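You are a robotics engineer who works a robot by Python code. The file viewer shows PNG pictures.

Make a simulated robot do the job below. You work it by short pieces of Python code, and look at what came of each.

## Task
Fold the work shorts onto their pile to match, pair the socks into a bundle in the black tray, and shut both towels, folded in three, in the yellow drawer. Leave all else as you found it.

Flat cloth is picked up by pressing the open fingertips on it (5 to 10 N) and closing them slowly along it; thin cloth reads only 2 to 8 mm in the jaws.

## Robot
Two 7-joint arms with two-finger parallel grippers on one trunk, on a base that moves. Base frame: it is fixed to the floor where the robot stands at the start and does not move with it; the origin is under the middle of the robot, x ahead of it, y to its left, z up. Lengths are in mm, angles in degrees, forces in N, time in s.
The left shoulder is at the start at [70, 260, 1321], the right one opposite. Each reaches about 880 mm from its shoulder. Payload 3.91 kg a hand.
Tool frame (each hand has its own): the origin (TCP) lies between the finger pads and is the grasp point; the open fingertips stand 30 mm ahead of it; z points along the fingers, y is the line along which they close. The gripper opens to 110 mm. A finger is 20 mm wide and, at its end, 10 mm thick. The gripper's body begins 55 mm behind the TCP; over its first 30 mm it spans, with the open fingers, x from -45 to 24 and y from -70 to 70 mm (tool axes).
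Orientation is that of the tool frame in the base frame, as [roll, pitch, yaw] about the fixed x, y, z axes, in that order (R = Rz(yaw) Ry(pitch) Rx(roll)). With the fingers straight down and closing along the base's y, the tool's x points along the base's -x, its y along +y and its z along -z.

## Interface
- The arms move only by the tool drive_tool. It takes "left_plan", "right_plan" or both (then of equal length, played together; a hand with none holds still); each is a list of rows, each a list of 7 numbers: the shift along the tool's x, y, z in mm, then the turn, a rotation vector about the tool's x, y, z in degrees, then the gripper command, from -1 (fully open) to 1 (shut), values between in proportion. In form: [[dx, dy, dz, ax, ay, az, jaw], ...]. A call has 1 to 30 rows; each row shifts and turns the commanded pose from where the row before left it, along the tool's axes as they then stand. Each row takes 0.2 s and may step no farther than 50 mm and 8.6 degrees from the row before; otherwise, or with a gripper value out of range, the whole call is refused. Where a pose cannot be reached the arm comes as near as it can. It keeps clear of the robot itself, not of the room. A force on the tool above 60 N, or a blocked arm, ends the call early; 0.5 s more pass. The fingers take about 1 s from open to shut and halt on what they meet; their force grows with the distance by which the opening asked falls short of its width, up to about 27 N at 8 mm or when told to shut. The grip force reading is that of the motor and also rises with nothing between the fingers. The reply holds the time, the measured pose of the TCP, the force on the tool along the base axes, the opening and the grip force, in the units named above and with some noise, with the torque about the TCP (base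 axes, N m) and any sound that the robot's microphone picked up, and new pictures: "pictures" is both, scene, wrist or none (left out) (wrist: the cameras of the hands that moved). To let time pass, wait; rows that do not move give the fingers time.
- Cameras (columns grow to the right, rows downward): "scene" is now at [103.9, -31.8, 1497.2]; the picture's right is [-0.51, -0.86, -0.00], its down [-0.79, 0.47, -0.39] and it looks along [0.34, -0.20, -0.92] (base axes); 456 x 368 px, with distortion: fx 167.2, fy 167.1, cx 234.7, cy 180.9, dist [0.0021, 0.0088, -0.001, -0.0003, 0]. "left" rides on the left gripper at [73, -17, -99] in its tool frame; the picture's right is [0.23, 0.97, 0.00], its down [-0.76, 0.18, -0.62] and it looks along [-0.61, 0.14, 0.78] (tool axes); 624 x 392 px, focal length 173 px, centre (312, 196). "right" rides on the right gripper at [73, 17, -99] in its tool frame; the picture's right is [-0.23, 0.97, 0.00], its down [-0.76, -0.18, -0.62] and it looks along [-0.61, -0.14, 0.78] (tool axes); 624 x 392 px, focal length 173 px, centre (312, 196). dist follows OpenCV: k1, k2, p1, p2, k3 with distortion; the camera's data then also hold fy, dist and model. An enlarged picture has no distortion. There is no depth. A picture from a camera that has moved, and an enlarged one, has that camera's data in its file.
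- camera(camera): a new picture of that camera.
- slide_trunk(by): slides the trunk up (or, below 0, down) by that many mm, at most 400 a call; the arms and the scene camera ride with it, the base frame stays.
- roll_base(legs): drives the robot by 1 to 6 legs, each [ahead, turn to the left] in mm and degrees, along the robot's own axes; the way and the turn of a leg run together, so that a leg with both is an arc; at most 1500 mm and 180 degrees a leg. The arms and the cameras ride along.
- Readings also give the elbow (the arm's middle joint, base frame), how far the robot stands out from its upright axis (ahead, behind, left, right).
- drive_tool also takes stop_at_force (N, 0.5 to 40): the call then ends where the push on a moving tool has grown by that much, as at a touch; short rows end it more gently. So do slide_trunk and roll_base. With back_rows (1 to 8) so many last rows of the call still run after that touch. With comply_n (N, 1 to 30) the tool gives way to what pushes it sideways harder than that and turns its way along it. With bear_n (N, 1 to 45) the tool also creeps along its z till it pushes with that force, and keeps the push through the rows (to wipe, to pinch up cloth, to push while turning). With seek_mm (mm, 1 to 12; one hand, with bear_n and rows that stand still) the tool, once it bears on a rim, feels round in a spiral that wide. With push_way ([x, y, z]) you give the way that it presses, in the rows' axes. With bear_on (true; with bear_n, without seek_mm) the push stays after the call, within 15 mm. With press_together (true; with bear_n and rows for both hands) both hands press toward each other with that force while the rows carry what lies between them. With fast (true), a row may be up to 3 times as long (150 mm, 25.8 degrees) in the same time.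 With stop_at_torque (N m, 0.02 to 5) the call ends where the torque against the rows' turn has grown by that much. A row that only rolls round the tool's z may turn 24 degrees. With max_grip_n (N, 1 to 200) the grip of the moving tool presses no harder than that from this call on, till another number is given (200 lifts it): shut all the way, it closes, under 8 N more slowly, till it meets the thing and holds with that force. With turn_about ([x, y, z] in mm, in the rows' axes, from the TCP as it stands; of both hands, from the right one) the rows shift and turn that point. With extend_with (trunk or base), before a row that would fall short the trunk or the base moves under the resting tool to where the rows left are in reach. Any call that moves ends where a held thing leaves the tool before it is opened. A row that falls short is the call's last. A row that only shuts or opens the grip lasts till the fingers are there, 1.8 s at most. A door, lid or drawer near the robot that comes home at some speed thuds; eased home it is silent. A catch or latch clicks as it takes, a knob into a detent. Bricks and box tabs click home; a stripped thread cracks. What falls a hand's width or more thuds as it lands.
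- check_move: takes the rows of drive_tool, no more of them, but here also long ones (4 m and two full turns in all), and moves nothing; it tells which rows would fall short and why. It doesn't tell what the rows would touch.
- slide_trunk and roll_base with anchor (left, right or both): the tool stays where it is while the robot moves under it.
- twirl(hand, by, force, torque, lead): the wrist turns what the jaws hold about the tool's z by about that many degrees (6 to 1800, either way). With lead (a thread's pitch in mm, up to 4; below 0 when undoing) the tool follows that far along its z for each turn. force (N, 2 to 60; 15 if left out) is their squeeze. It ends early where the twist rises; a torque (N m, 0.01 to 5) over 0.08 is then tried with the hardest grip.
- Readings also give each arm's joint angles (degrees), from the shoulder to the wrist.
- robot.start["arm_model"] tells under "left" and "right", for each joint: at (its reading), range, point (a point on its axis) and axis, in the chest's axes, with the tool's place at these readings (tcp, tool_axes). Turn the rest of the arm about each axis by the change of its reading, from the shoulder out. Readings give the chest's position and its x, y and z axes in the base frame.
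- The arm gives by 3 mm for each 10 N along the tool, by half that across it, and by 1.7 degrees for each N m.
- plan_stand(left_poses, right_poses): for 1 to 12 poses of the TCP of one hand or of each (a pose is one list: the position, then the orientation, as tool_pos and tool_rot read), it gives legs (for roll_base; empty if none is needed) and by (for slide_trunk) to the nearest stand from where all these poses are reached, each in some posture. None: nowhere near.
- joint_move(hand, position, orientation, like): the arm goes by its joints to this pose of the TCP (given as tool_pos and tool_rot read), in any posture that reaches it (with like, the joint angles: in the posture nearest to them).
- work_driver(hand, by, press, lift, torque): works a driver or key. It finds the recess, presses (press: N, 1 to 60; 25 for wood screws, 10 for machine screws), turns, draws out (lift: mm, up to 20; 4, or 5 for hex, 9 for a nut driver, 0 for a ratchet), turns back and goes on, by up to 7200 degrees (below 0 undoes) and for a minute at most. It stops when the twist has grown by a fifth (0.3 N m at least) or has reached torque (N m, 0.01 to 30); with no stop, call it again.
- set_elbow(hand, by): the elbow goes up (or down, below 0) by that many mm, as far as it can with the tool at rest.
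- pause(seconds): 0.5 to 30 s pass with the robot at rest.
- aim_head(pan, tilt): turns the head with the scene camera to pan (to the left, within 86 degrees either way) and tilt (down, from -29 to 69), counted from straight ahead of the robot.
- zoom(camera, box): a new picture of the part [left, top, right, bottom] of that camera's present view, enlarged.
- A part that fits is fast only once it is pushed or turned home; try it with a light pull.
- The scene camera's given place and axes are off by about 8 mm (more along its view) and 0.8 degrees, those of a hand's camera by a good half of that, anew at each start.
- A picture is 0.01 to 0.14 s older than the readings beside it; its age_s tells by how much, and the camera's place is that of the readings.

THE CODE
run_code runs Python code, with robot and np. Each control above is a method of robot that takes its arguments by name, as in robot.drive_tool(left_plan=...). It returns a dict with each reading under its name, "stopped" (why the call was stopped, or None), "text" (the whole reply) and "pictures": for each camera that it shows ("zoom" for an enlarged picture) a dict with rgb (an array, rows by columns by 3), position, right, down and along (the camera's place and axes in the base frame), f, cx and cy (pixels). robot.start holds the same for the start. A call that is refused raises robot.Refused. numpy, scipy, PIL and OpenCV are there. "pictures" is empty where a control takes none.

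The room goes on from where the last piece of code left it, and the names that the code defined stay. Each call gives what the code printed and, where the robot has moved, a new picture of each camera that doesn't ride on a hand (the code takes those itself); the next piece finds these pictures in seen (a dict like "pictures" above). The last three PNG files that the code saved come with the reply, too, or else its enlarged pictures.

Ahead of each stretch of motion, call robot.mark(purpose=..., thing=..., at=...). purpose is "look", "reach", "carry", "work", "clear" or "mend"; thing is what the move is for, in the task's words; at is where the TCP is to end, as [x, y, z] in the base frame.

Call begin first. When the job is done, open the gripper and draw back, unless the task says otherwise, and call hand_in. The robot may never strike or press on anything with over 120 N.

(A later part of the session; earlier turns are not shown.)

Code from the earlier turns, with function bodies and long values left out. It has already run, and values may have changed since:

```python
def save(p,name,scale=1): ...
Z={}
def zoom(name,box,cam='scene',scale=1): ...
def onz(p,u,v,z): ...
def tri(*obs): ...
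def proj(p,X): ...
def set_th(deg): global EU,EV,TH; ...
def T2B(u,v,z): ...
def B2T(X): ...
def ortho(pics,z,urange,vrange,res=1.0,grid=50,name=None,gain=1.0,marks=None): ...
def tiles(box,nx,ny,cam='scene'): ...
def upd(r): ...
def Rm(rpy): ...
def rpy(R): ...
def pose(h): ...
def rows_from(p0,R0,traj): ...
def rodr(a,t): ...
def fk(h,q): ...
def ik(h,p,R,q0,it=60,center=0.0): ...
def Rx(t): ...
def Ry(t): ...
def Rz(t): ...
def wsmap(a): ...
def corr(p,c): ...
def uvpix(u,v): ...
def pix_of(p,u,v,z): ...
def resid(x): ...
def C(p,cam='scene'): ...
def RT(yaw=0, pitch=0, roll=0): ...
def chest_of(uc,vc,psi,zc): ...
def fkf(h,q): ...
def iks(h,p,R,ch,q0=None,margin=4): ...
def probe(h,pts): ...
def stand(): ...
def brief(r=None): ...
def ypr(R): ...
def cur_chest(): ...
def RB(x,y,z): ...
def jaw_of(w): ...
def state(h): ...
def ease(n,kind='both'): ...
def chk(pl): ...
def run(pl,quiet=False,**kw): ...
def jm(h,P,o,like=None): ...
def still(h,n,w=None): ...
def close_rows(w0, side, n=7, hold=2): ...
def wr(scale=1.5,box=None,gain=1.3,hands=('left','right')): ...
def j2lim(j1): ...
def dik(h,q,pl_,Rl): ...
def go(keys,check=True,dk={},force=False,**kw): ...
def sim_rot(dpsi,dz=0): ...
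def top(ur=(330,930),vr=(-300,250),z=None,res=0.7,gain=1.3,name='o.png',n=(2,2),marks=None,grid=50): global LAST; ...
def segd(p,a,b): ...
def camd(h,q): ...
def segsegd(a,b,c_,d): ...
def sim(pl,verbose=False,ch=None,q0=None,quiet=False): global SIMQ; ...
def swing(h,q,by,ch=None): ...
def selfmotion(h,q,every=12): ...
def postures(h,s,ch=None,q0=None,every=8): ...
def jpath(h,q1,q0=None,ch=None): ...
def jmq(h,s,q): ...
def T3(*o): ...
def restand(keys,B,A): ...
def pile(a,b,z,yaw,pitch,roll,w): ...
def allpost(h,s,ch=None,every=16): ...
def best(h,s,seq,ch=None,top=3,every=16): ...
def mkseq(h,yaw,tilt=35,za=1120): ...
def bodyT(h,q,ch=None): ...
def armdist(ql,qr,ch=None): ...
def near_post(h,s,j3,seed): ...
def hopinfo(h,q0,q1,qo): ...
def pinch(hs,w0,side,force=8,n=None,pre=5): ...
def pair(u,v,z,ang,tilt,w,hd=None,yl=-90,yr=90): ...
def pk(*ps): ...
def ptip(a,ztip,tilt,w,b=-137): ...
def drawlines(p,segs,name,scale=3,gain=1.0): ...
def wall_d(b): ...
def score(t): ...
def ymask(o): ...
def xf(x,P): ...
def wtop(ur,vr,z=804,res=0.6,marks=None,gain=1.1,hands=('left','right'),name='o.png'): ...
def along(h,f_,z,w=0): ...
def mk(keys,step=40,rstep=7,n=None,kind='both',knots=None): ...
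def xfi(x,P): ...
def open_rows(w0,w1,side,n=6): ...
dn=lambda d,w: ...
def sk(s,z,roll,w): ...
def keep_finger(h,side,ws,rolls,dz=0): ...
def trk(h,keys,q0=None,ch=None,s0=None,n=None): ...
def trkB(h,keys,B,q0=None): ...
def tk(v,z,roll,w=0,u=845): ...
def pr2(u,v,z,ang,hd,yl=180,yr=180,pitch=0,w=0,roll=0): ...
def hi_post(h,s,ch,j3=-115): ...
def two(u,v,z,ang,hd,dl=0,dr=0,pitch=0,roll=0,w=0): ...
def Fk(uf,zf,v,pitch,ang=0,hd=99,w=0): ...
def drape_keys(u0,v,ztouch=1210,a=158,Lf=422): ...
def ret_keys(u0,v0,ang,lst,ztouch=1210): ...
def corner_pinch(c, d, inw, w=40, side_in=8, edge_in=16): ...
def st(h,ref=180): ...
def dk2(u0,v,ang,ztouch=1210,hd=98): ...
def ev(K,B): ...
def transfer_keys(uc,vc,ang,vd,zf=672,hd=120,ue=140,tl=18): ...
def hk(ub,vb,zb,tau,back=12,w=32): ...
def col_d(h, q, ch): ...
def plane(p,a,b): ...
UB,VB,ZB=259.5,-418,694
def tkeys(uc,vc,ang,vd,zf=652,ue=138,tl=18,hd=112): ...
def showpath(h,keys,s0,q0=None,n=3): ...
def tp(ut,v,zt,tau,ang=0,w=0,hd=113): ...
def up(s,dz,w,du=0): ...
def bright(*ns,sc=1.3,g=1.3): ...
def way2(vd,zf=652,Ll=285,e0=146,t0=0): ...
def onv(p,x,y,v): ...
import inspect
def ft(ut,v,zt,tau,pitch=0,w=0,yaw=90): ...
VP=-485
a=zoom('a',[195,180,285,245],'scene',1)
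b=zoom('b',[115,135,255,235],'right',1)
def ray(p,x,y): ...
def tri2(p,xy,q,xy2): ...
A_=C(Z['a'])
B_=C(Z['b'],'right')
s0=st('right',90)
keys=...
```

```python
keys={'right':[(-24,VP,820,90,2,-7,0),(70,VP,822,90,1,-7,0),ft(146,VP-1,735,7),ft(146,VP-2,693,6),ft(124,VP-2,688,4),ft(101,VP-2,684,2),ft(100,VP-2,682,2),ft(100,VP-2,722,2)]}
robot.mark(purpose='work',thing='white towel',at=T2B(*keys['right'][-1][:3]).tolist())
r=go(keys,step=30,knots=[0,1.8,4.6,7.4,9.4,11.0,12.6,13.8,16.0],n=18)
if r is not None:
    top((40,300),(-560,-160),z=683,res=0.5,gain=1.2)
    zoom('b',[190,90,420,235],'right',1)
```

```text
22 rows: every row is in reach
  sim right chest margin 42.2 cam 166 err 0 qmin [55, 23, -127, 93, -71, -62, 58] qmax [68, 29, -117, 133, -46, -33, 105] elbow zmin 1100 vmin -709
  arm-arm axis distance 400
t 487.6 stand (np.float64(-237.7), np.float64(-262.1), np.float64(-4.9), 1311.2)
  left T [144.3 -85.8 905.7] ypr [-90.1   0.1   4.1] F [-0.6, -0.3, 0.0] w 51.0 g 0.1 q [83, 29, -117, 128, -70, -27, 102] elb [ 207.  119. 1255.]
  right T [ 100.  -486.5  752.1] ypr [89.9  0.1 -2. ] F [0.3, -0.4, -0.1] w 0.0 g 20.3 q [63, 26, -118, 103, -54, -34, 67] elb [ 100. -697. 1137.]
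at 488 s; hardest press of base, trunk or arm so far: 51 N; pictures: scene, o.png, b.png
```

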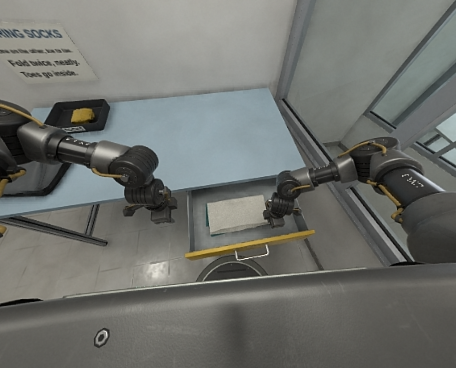

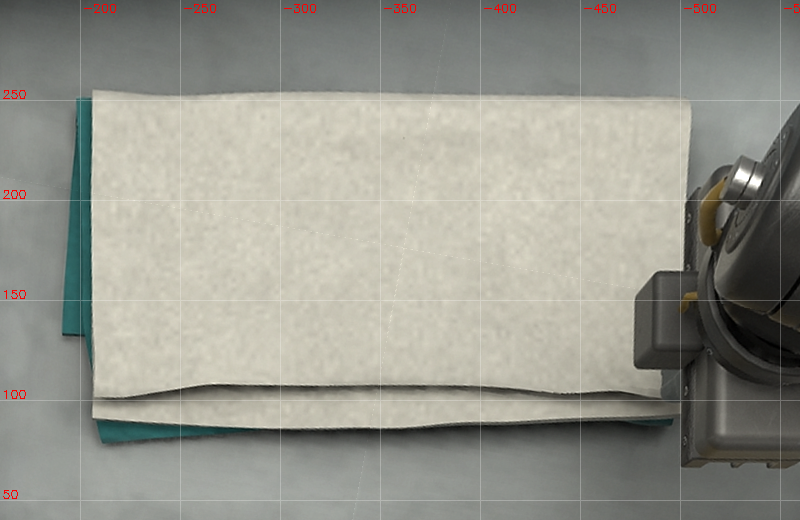

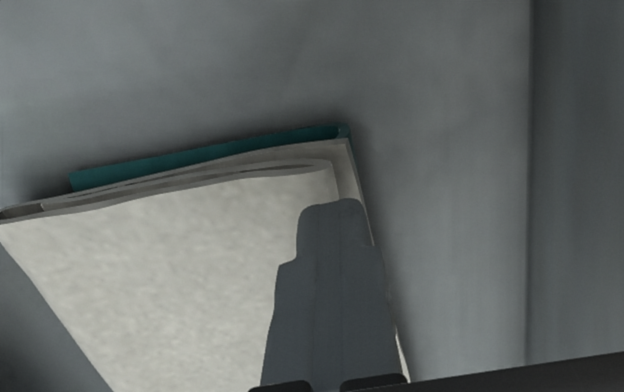

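```python
k1=[(78,VP,816,90,1,-5,0),(-18,VP,818,90,2,-8,0),ft(-25,VP,738,8,2)]
robot.mark(purpose='reach',thing='yellow drawer',at=T2B(*k1[-1][:3]).tolist())
r=go({'right':k1},step=32)
if r is not None and not r.get('stopped'):
    k2=[ft(60,VP,736,14,2),ft(160,VP,734,25,1),ft(268,VP,732,36,0)]
    robot.mark(purpose='work',thing='yellow drawer',at=T2B(*ft(289.5,VP,732,37)[:3]).tolist())
    r=go({'right':k2},step=24,dk={})
    zoom('b',[150,60,480,270],'right',1)
    zoom('a',[170,140,330,260],'scene',1.5)
```

```text
10 rows: every row is in reach
  sim right chest margin 43.2 cam 163 err 0 qmin [53, 24, -126, 106, -71, -62, 69] qmax [68, 31, -117, 132, -53, -35, 103] elbow zmin 1094 vmin -719
  arm-arm axis distance 404
t 489.9 stand (np.float64(-237.7), np.float64(-262.1), np.float64(-4.9), 1310.8)
  left T [144.5 -85.8 905.3] ypr [-90.1   0.1   4.1] F [-0.7, -0.2, 0.4] w 51.0 g 0.0 q [83, 29, -117, 128, -70, -27, 102] elb [ 207.  119. 1254.]
  right T [ -28.8 -486.4  767.2] ypr [90.2  1.8 -7.9] F [0.2, -0.2, 0.0] w 0.0 g 19.3 q [53, 30, -122, 123, -55, -62, 77] elb [  53. -719. 1092.]
13 rows: every row is in reach
  sim right chest margin 45.6 cam 148 err 0 qmin [53, 26, -124, 93, -54, -61, 36] qmax [62, 32, -119, 123, -12, -54, 75] elbow zmin 1095 vmin -729
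  arm-arm axis distance 398
t 492.9 stand (np.float64(-237.7), np.float64(-262.1), np.float64(-4.9), 1311.6)
  left T [144.4 -85.8 905.3] ypr [-90.1   0.1   4.1] F [-0.7, -0.3, -0.1] w 51.0 g 0.1 q [83, 29, -117, 128, -70, -27, 102] elb [ 207.  119. 1254.]
  right T [ 249.2 -484.5  757.4] ypr [ 89.9   0.4 -36.3] F [-1.7, 0.1, -0.2] w 0.0 g 19.6 q [63, 26, -125, 93, -10, -54, 36] elb [  99. -697. 1135.]
at 493 s; hardest press of base, trunk or arm so far: 51 N; pictures: scene, b.png, a.png
```

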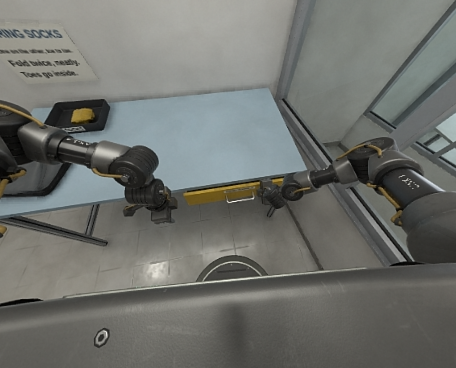

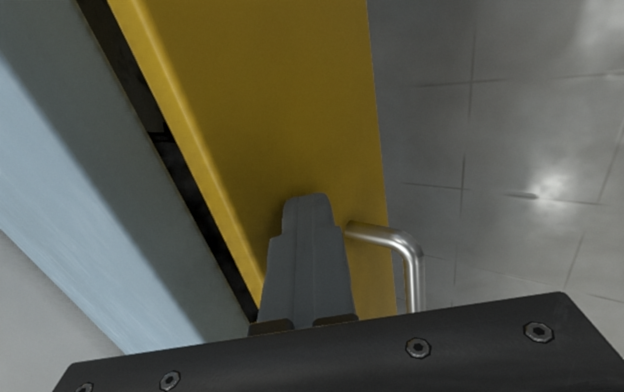

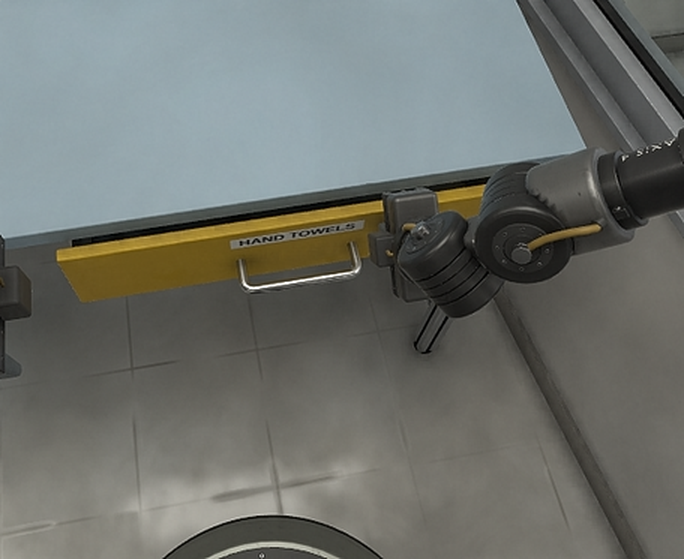

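```python
p,R=pose('right'); d=R.T@EU
rows=[[*(d*s).tolist(),0,0,0,1.0] for s in [4.5,4.5,4,3,2.5,2,2,2,2,2,2,1.5]]
r=upd(robot.drive_tool(right_plan=rows,stop_at_force=9)); brief(r); print(r['text'][:500])
s=st('right',90); t=np.radians(-s[5]); print('tip edge u',s[0]+30*np.sin(t)+10*np.cos(t))
zoom('b',[150,60,480,270],'right',1)
zoom('a',[170,140,330,260],'scene',1.5)
```

```text
t 495.5 stand (np.float64(-237.8), np.float64(-262.1), np.float64(-5.0), 1311.6)
  left T [143.6 -85.8 905.7] ypr [-90.1   0.1   4.2] F [-0.7, 0.3, 0.0] w 51.0 g 0.1 q [83, 29, -117, 128, -70, -27, 102] elb [ 207.  118. 1254.]
  right T [ 276.2 -484.4  757.6] ypr [ 90.    0.5 -36. ] F [-10.0, -1.3, 1.6] w 0.0 g 20.5 q [63, 25, -123, 88, -14, -50, 37] elb [ 103. -689. 1136.]
t: 495.5
left_tool_pos: [158.9, -52.2, 905.7]
left_tool_rot: [175.8, 0.1, 102.6]
left_wrist_force: [-0.7, 0.3, 0.0]
left_torque: [-0.04, -0.11, 0.0]
left_gripper_width: 51.0
left_gripper_force: 0.1
left_joint angles: [82.8, 28.8, -116.8, 128.0, -70.0, -27.4, 101.6]
left_elbow: [176.0, 161.0, 1254.0]
right_tool_pos: [375.9, -411.9, 757.6]
right_tool_rot: [-144.0, 0.4, -77.0]
right_wrist_force: [-10.0, -1.3, 1.6]
right_torque: [-0.1, 0.22, 0.06]
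right_gripper_width: 0.0
right_gripper_force: 20.5
r
tip edge u 301.9713256975884
at 496 s; hardest press of base, trunk or arm so far: 51 N; pictures: scene, b.png, a.png
```

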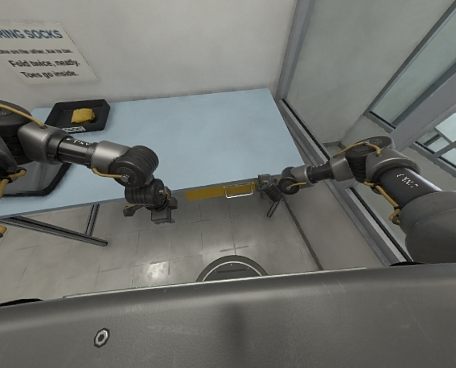

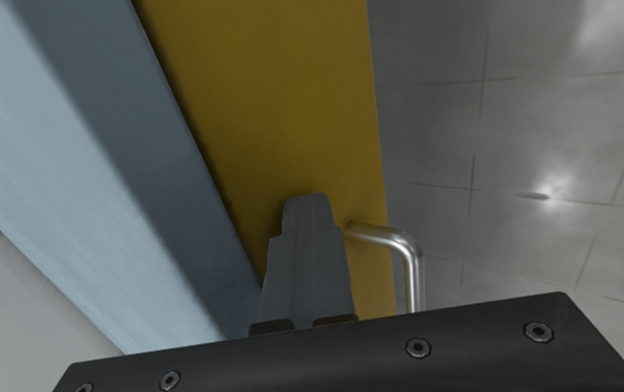

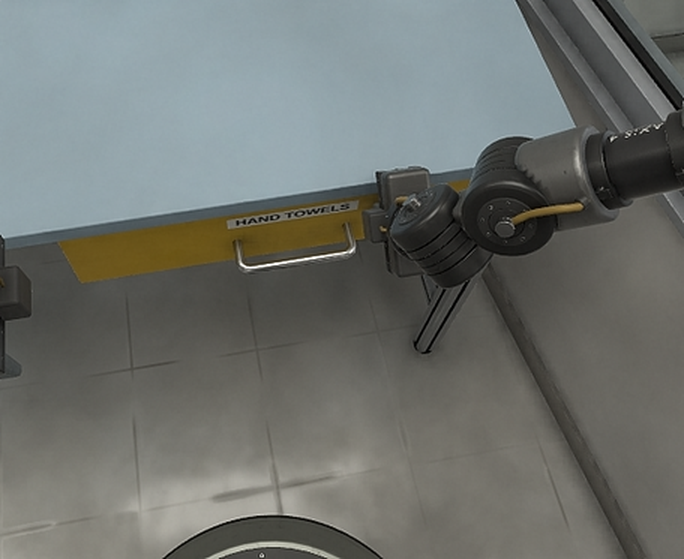

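```python
print(r.get('stopped')); print(r['text'][480:1500])
o=top((200,340),(-560,-200),z=694,res=0.3,gain=1.5,grid=20)
print(UB)
```

```text
None
ripper_force: 20.5
right_joint angles: [63.0, 25.0, -122.6, 88.3, -13.6, -49.6, 36.6]
right_elbow: [252.0, -650.0, 1136.0]
right joints allow a turn about the tool's z of: [270.0, -230.0]
trunk travel left (down, up): [-822.0, 118.0]
robot x, y, heading: [-174.4, -307.9, 7.7]
stands out: [560.0, 280.0, 490.0, 480.0]
chest position: [-176.0, -307.7, 1311.6]
chest axes: [[0.9911, 0.133, 0.001], [-0.133, 0.9911, -0.0001], [-0.001, -0.0001, 1.0]]
head pan, tilt: [-5.1, 58.1]
hardest press of base, trunk or arm so far: 51 N
stops so far: 1
259.5
at 496 s; hardest press of base, trunk or arm so far: 51 N; pictures: o.png
```

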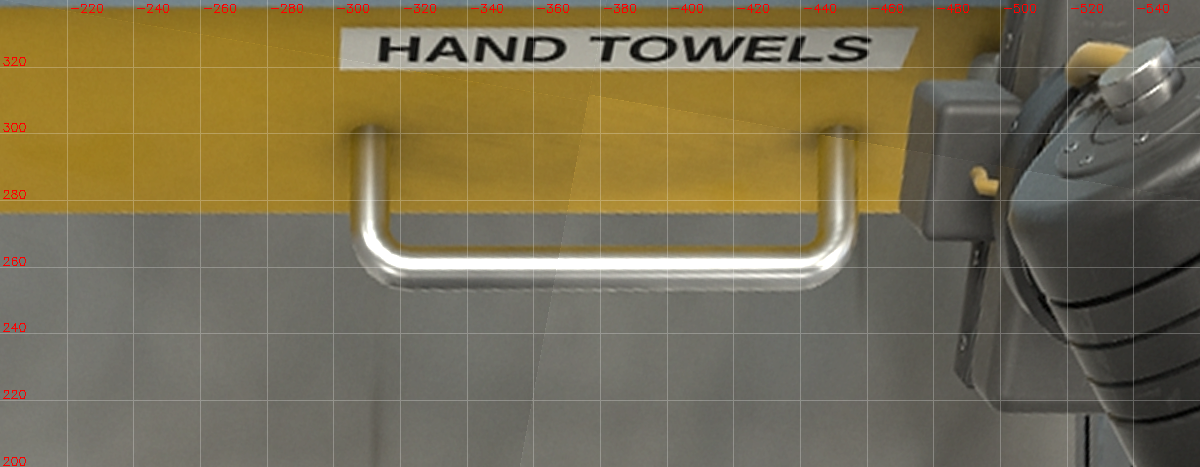

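```python
s=st('right',90)
kr=[(s[0]-32,s[1],s[2]+14,90,0,-34,0),(185,-495,835,90,0,-20,55),(150,-505,895,90,0,-8,110)]
sl=st('left',-90); kl=[tuple(up(sl,0,w)) for w in (51,80,110)]
robot.mark(purpose='clear',thing='yellow drawer',at=T2B(*kr[-1][:3]).tolist())
r=go({'right':kr,'left':kl},step=32)
p=robot.camera(camera='scene')['pictures']['scene']; save(p,'s.png',2)
o=top((200,340),(-560,-200),z=694,res=0.4,gain=1.5,grid=20)
zoom('a',[0,85,130,215],'scene',1.8)
```

```text
7 rows: every row is in reach
  sim left chest margin 50.8 cam 187 err 0 qmin [83, 29, -117, 128, -70, -27, 102] qmax [83, 29, -117, 128, -70, -27, 102] elbow zmin 1255 vmin 119
  sim right chest margin 45.4 cam 150 err 0 qmin [63, 26, -122, 91, -73, -55, 37] qmax [77, 32, -108, 120, -15, -30, 81] elbow zmin 1138 vmin -731
  arm-arm axis distance 398
t 497.4 stand (np.float64(-237.7), np.float64(-262.1), np.float64(-4.9), 1311.7)
  left T [144.2 -85.4 905.1] ypr [-90.1  -0.    4. ] F [-0.5, -0.2, 0.2] w 109.5 g 0.0 q [83, 29, -117, 128, -70, -27, 102] elb [ 207.  119. 1254.]
  right T [ 155.1 -504.2  894.6] ypr [89.9 -0.2 -8.3] F [0.4, 0.0, 0.0] w 109.8 g 0.0 q [78, 31, -110, 120, -71, -30, 82] elb [ 122. -727. 1234.]
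at 497 s; hardest press of base, trunk or arm so far: 51 N; pictures: scene, s.png, o.png, a.png
```

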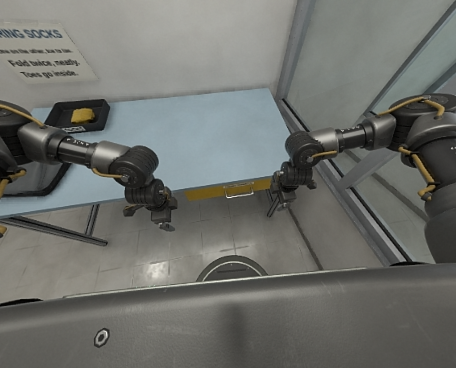

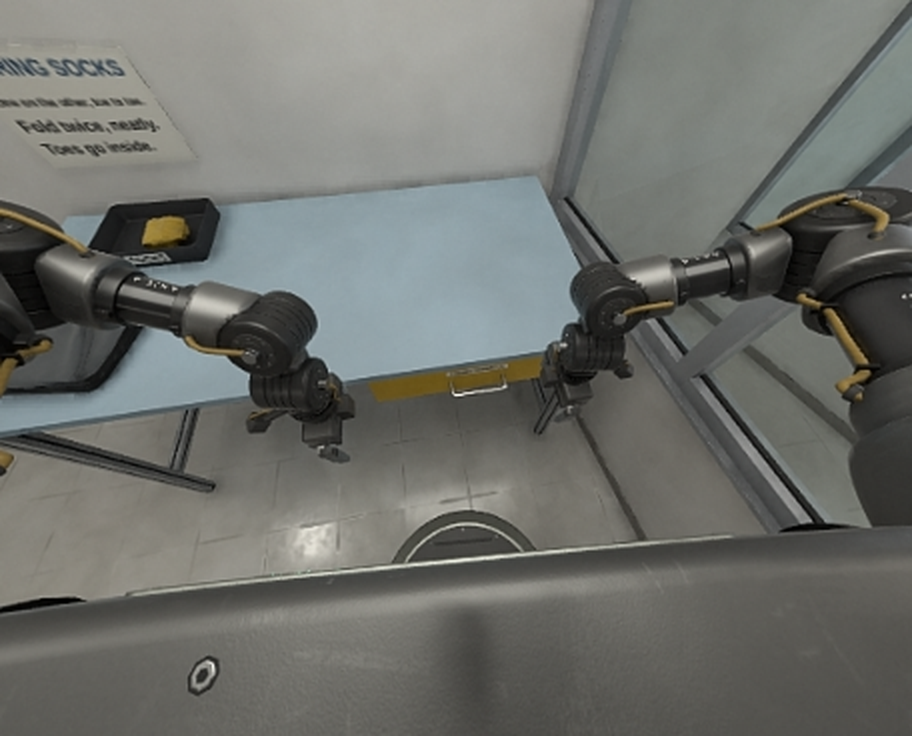

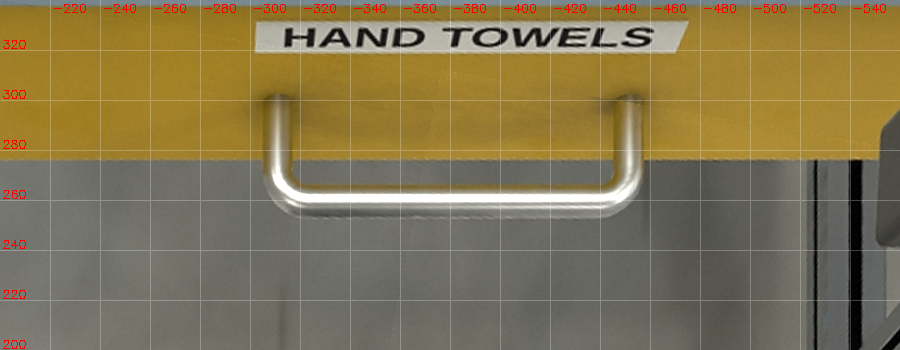

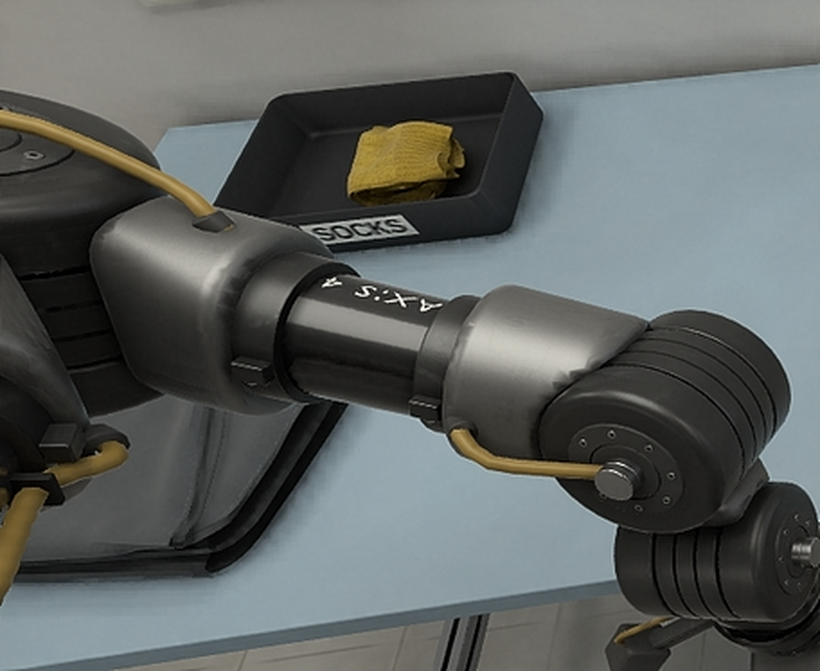

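Request:
hand_in()

```text
Handed in.
```

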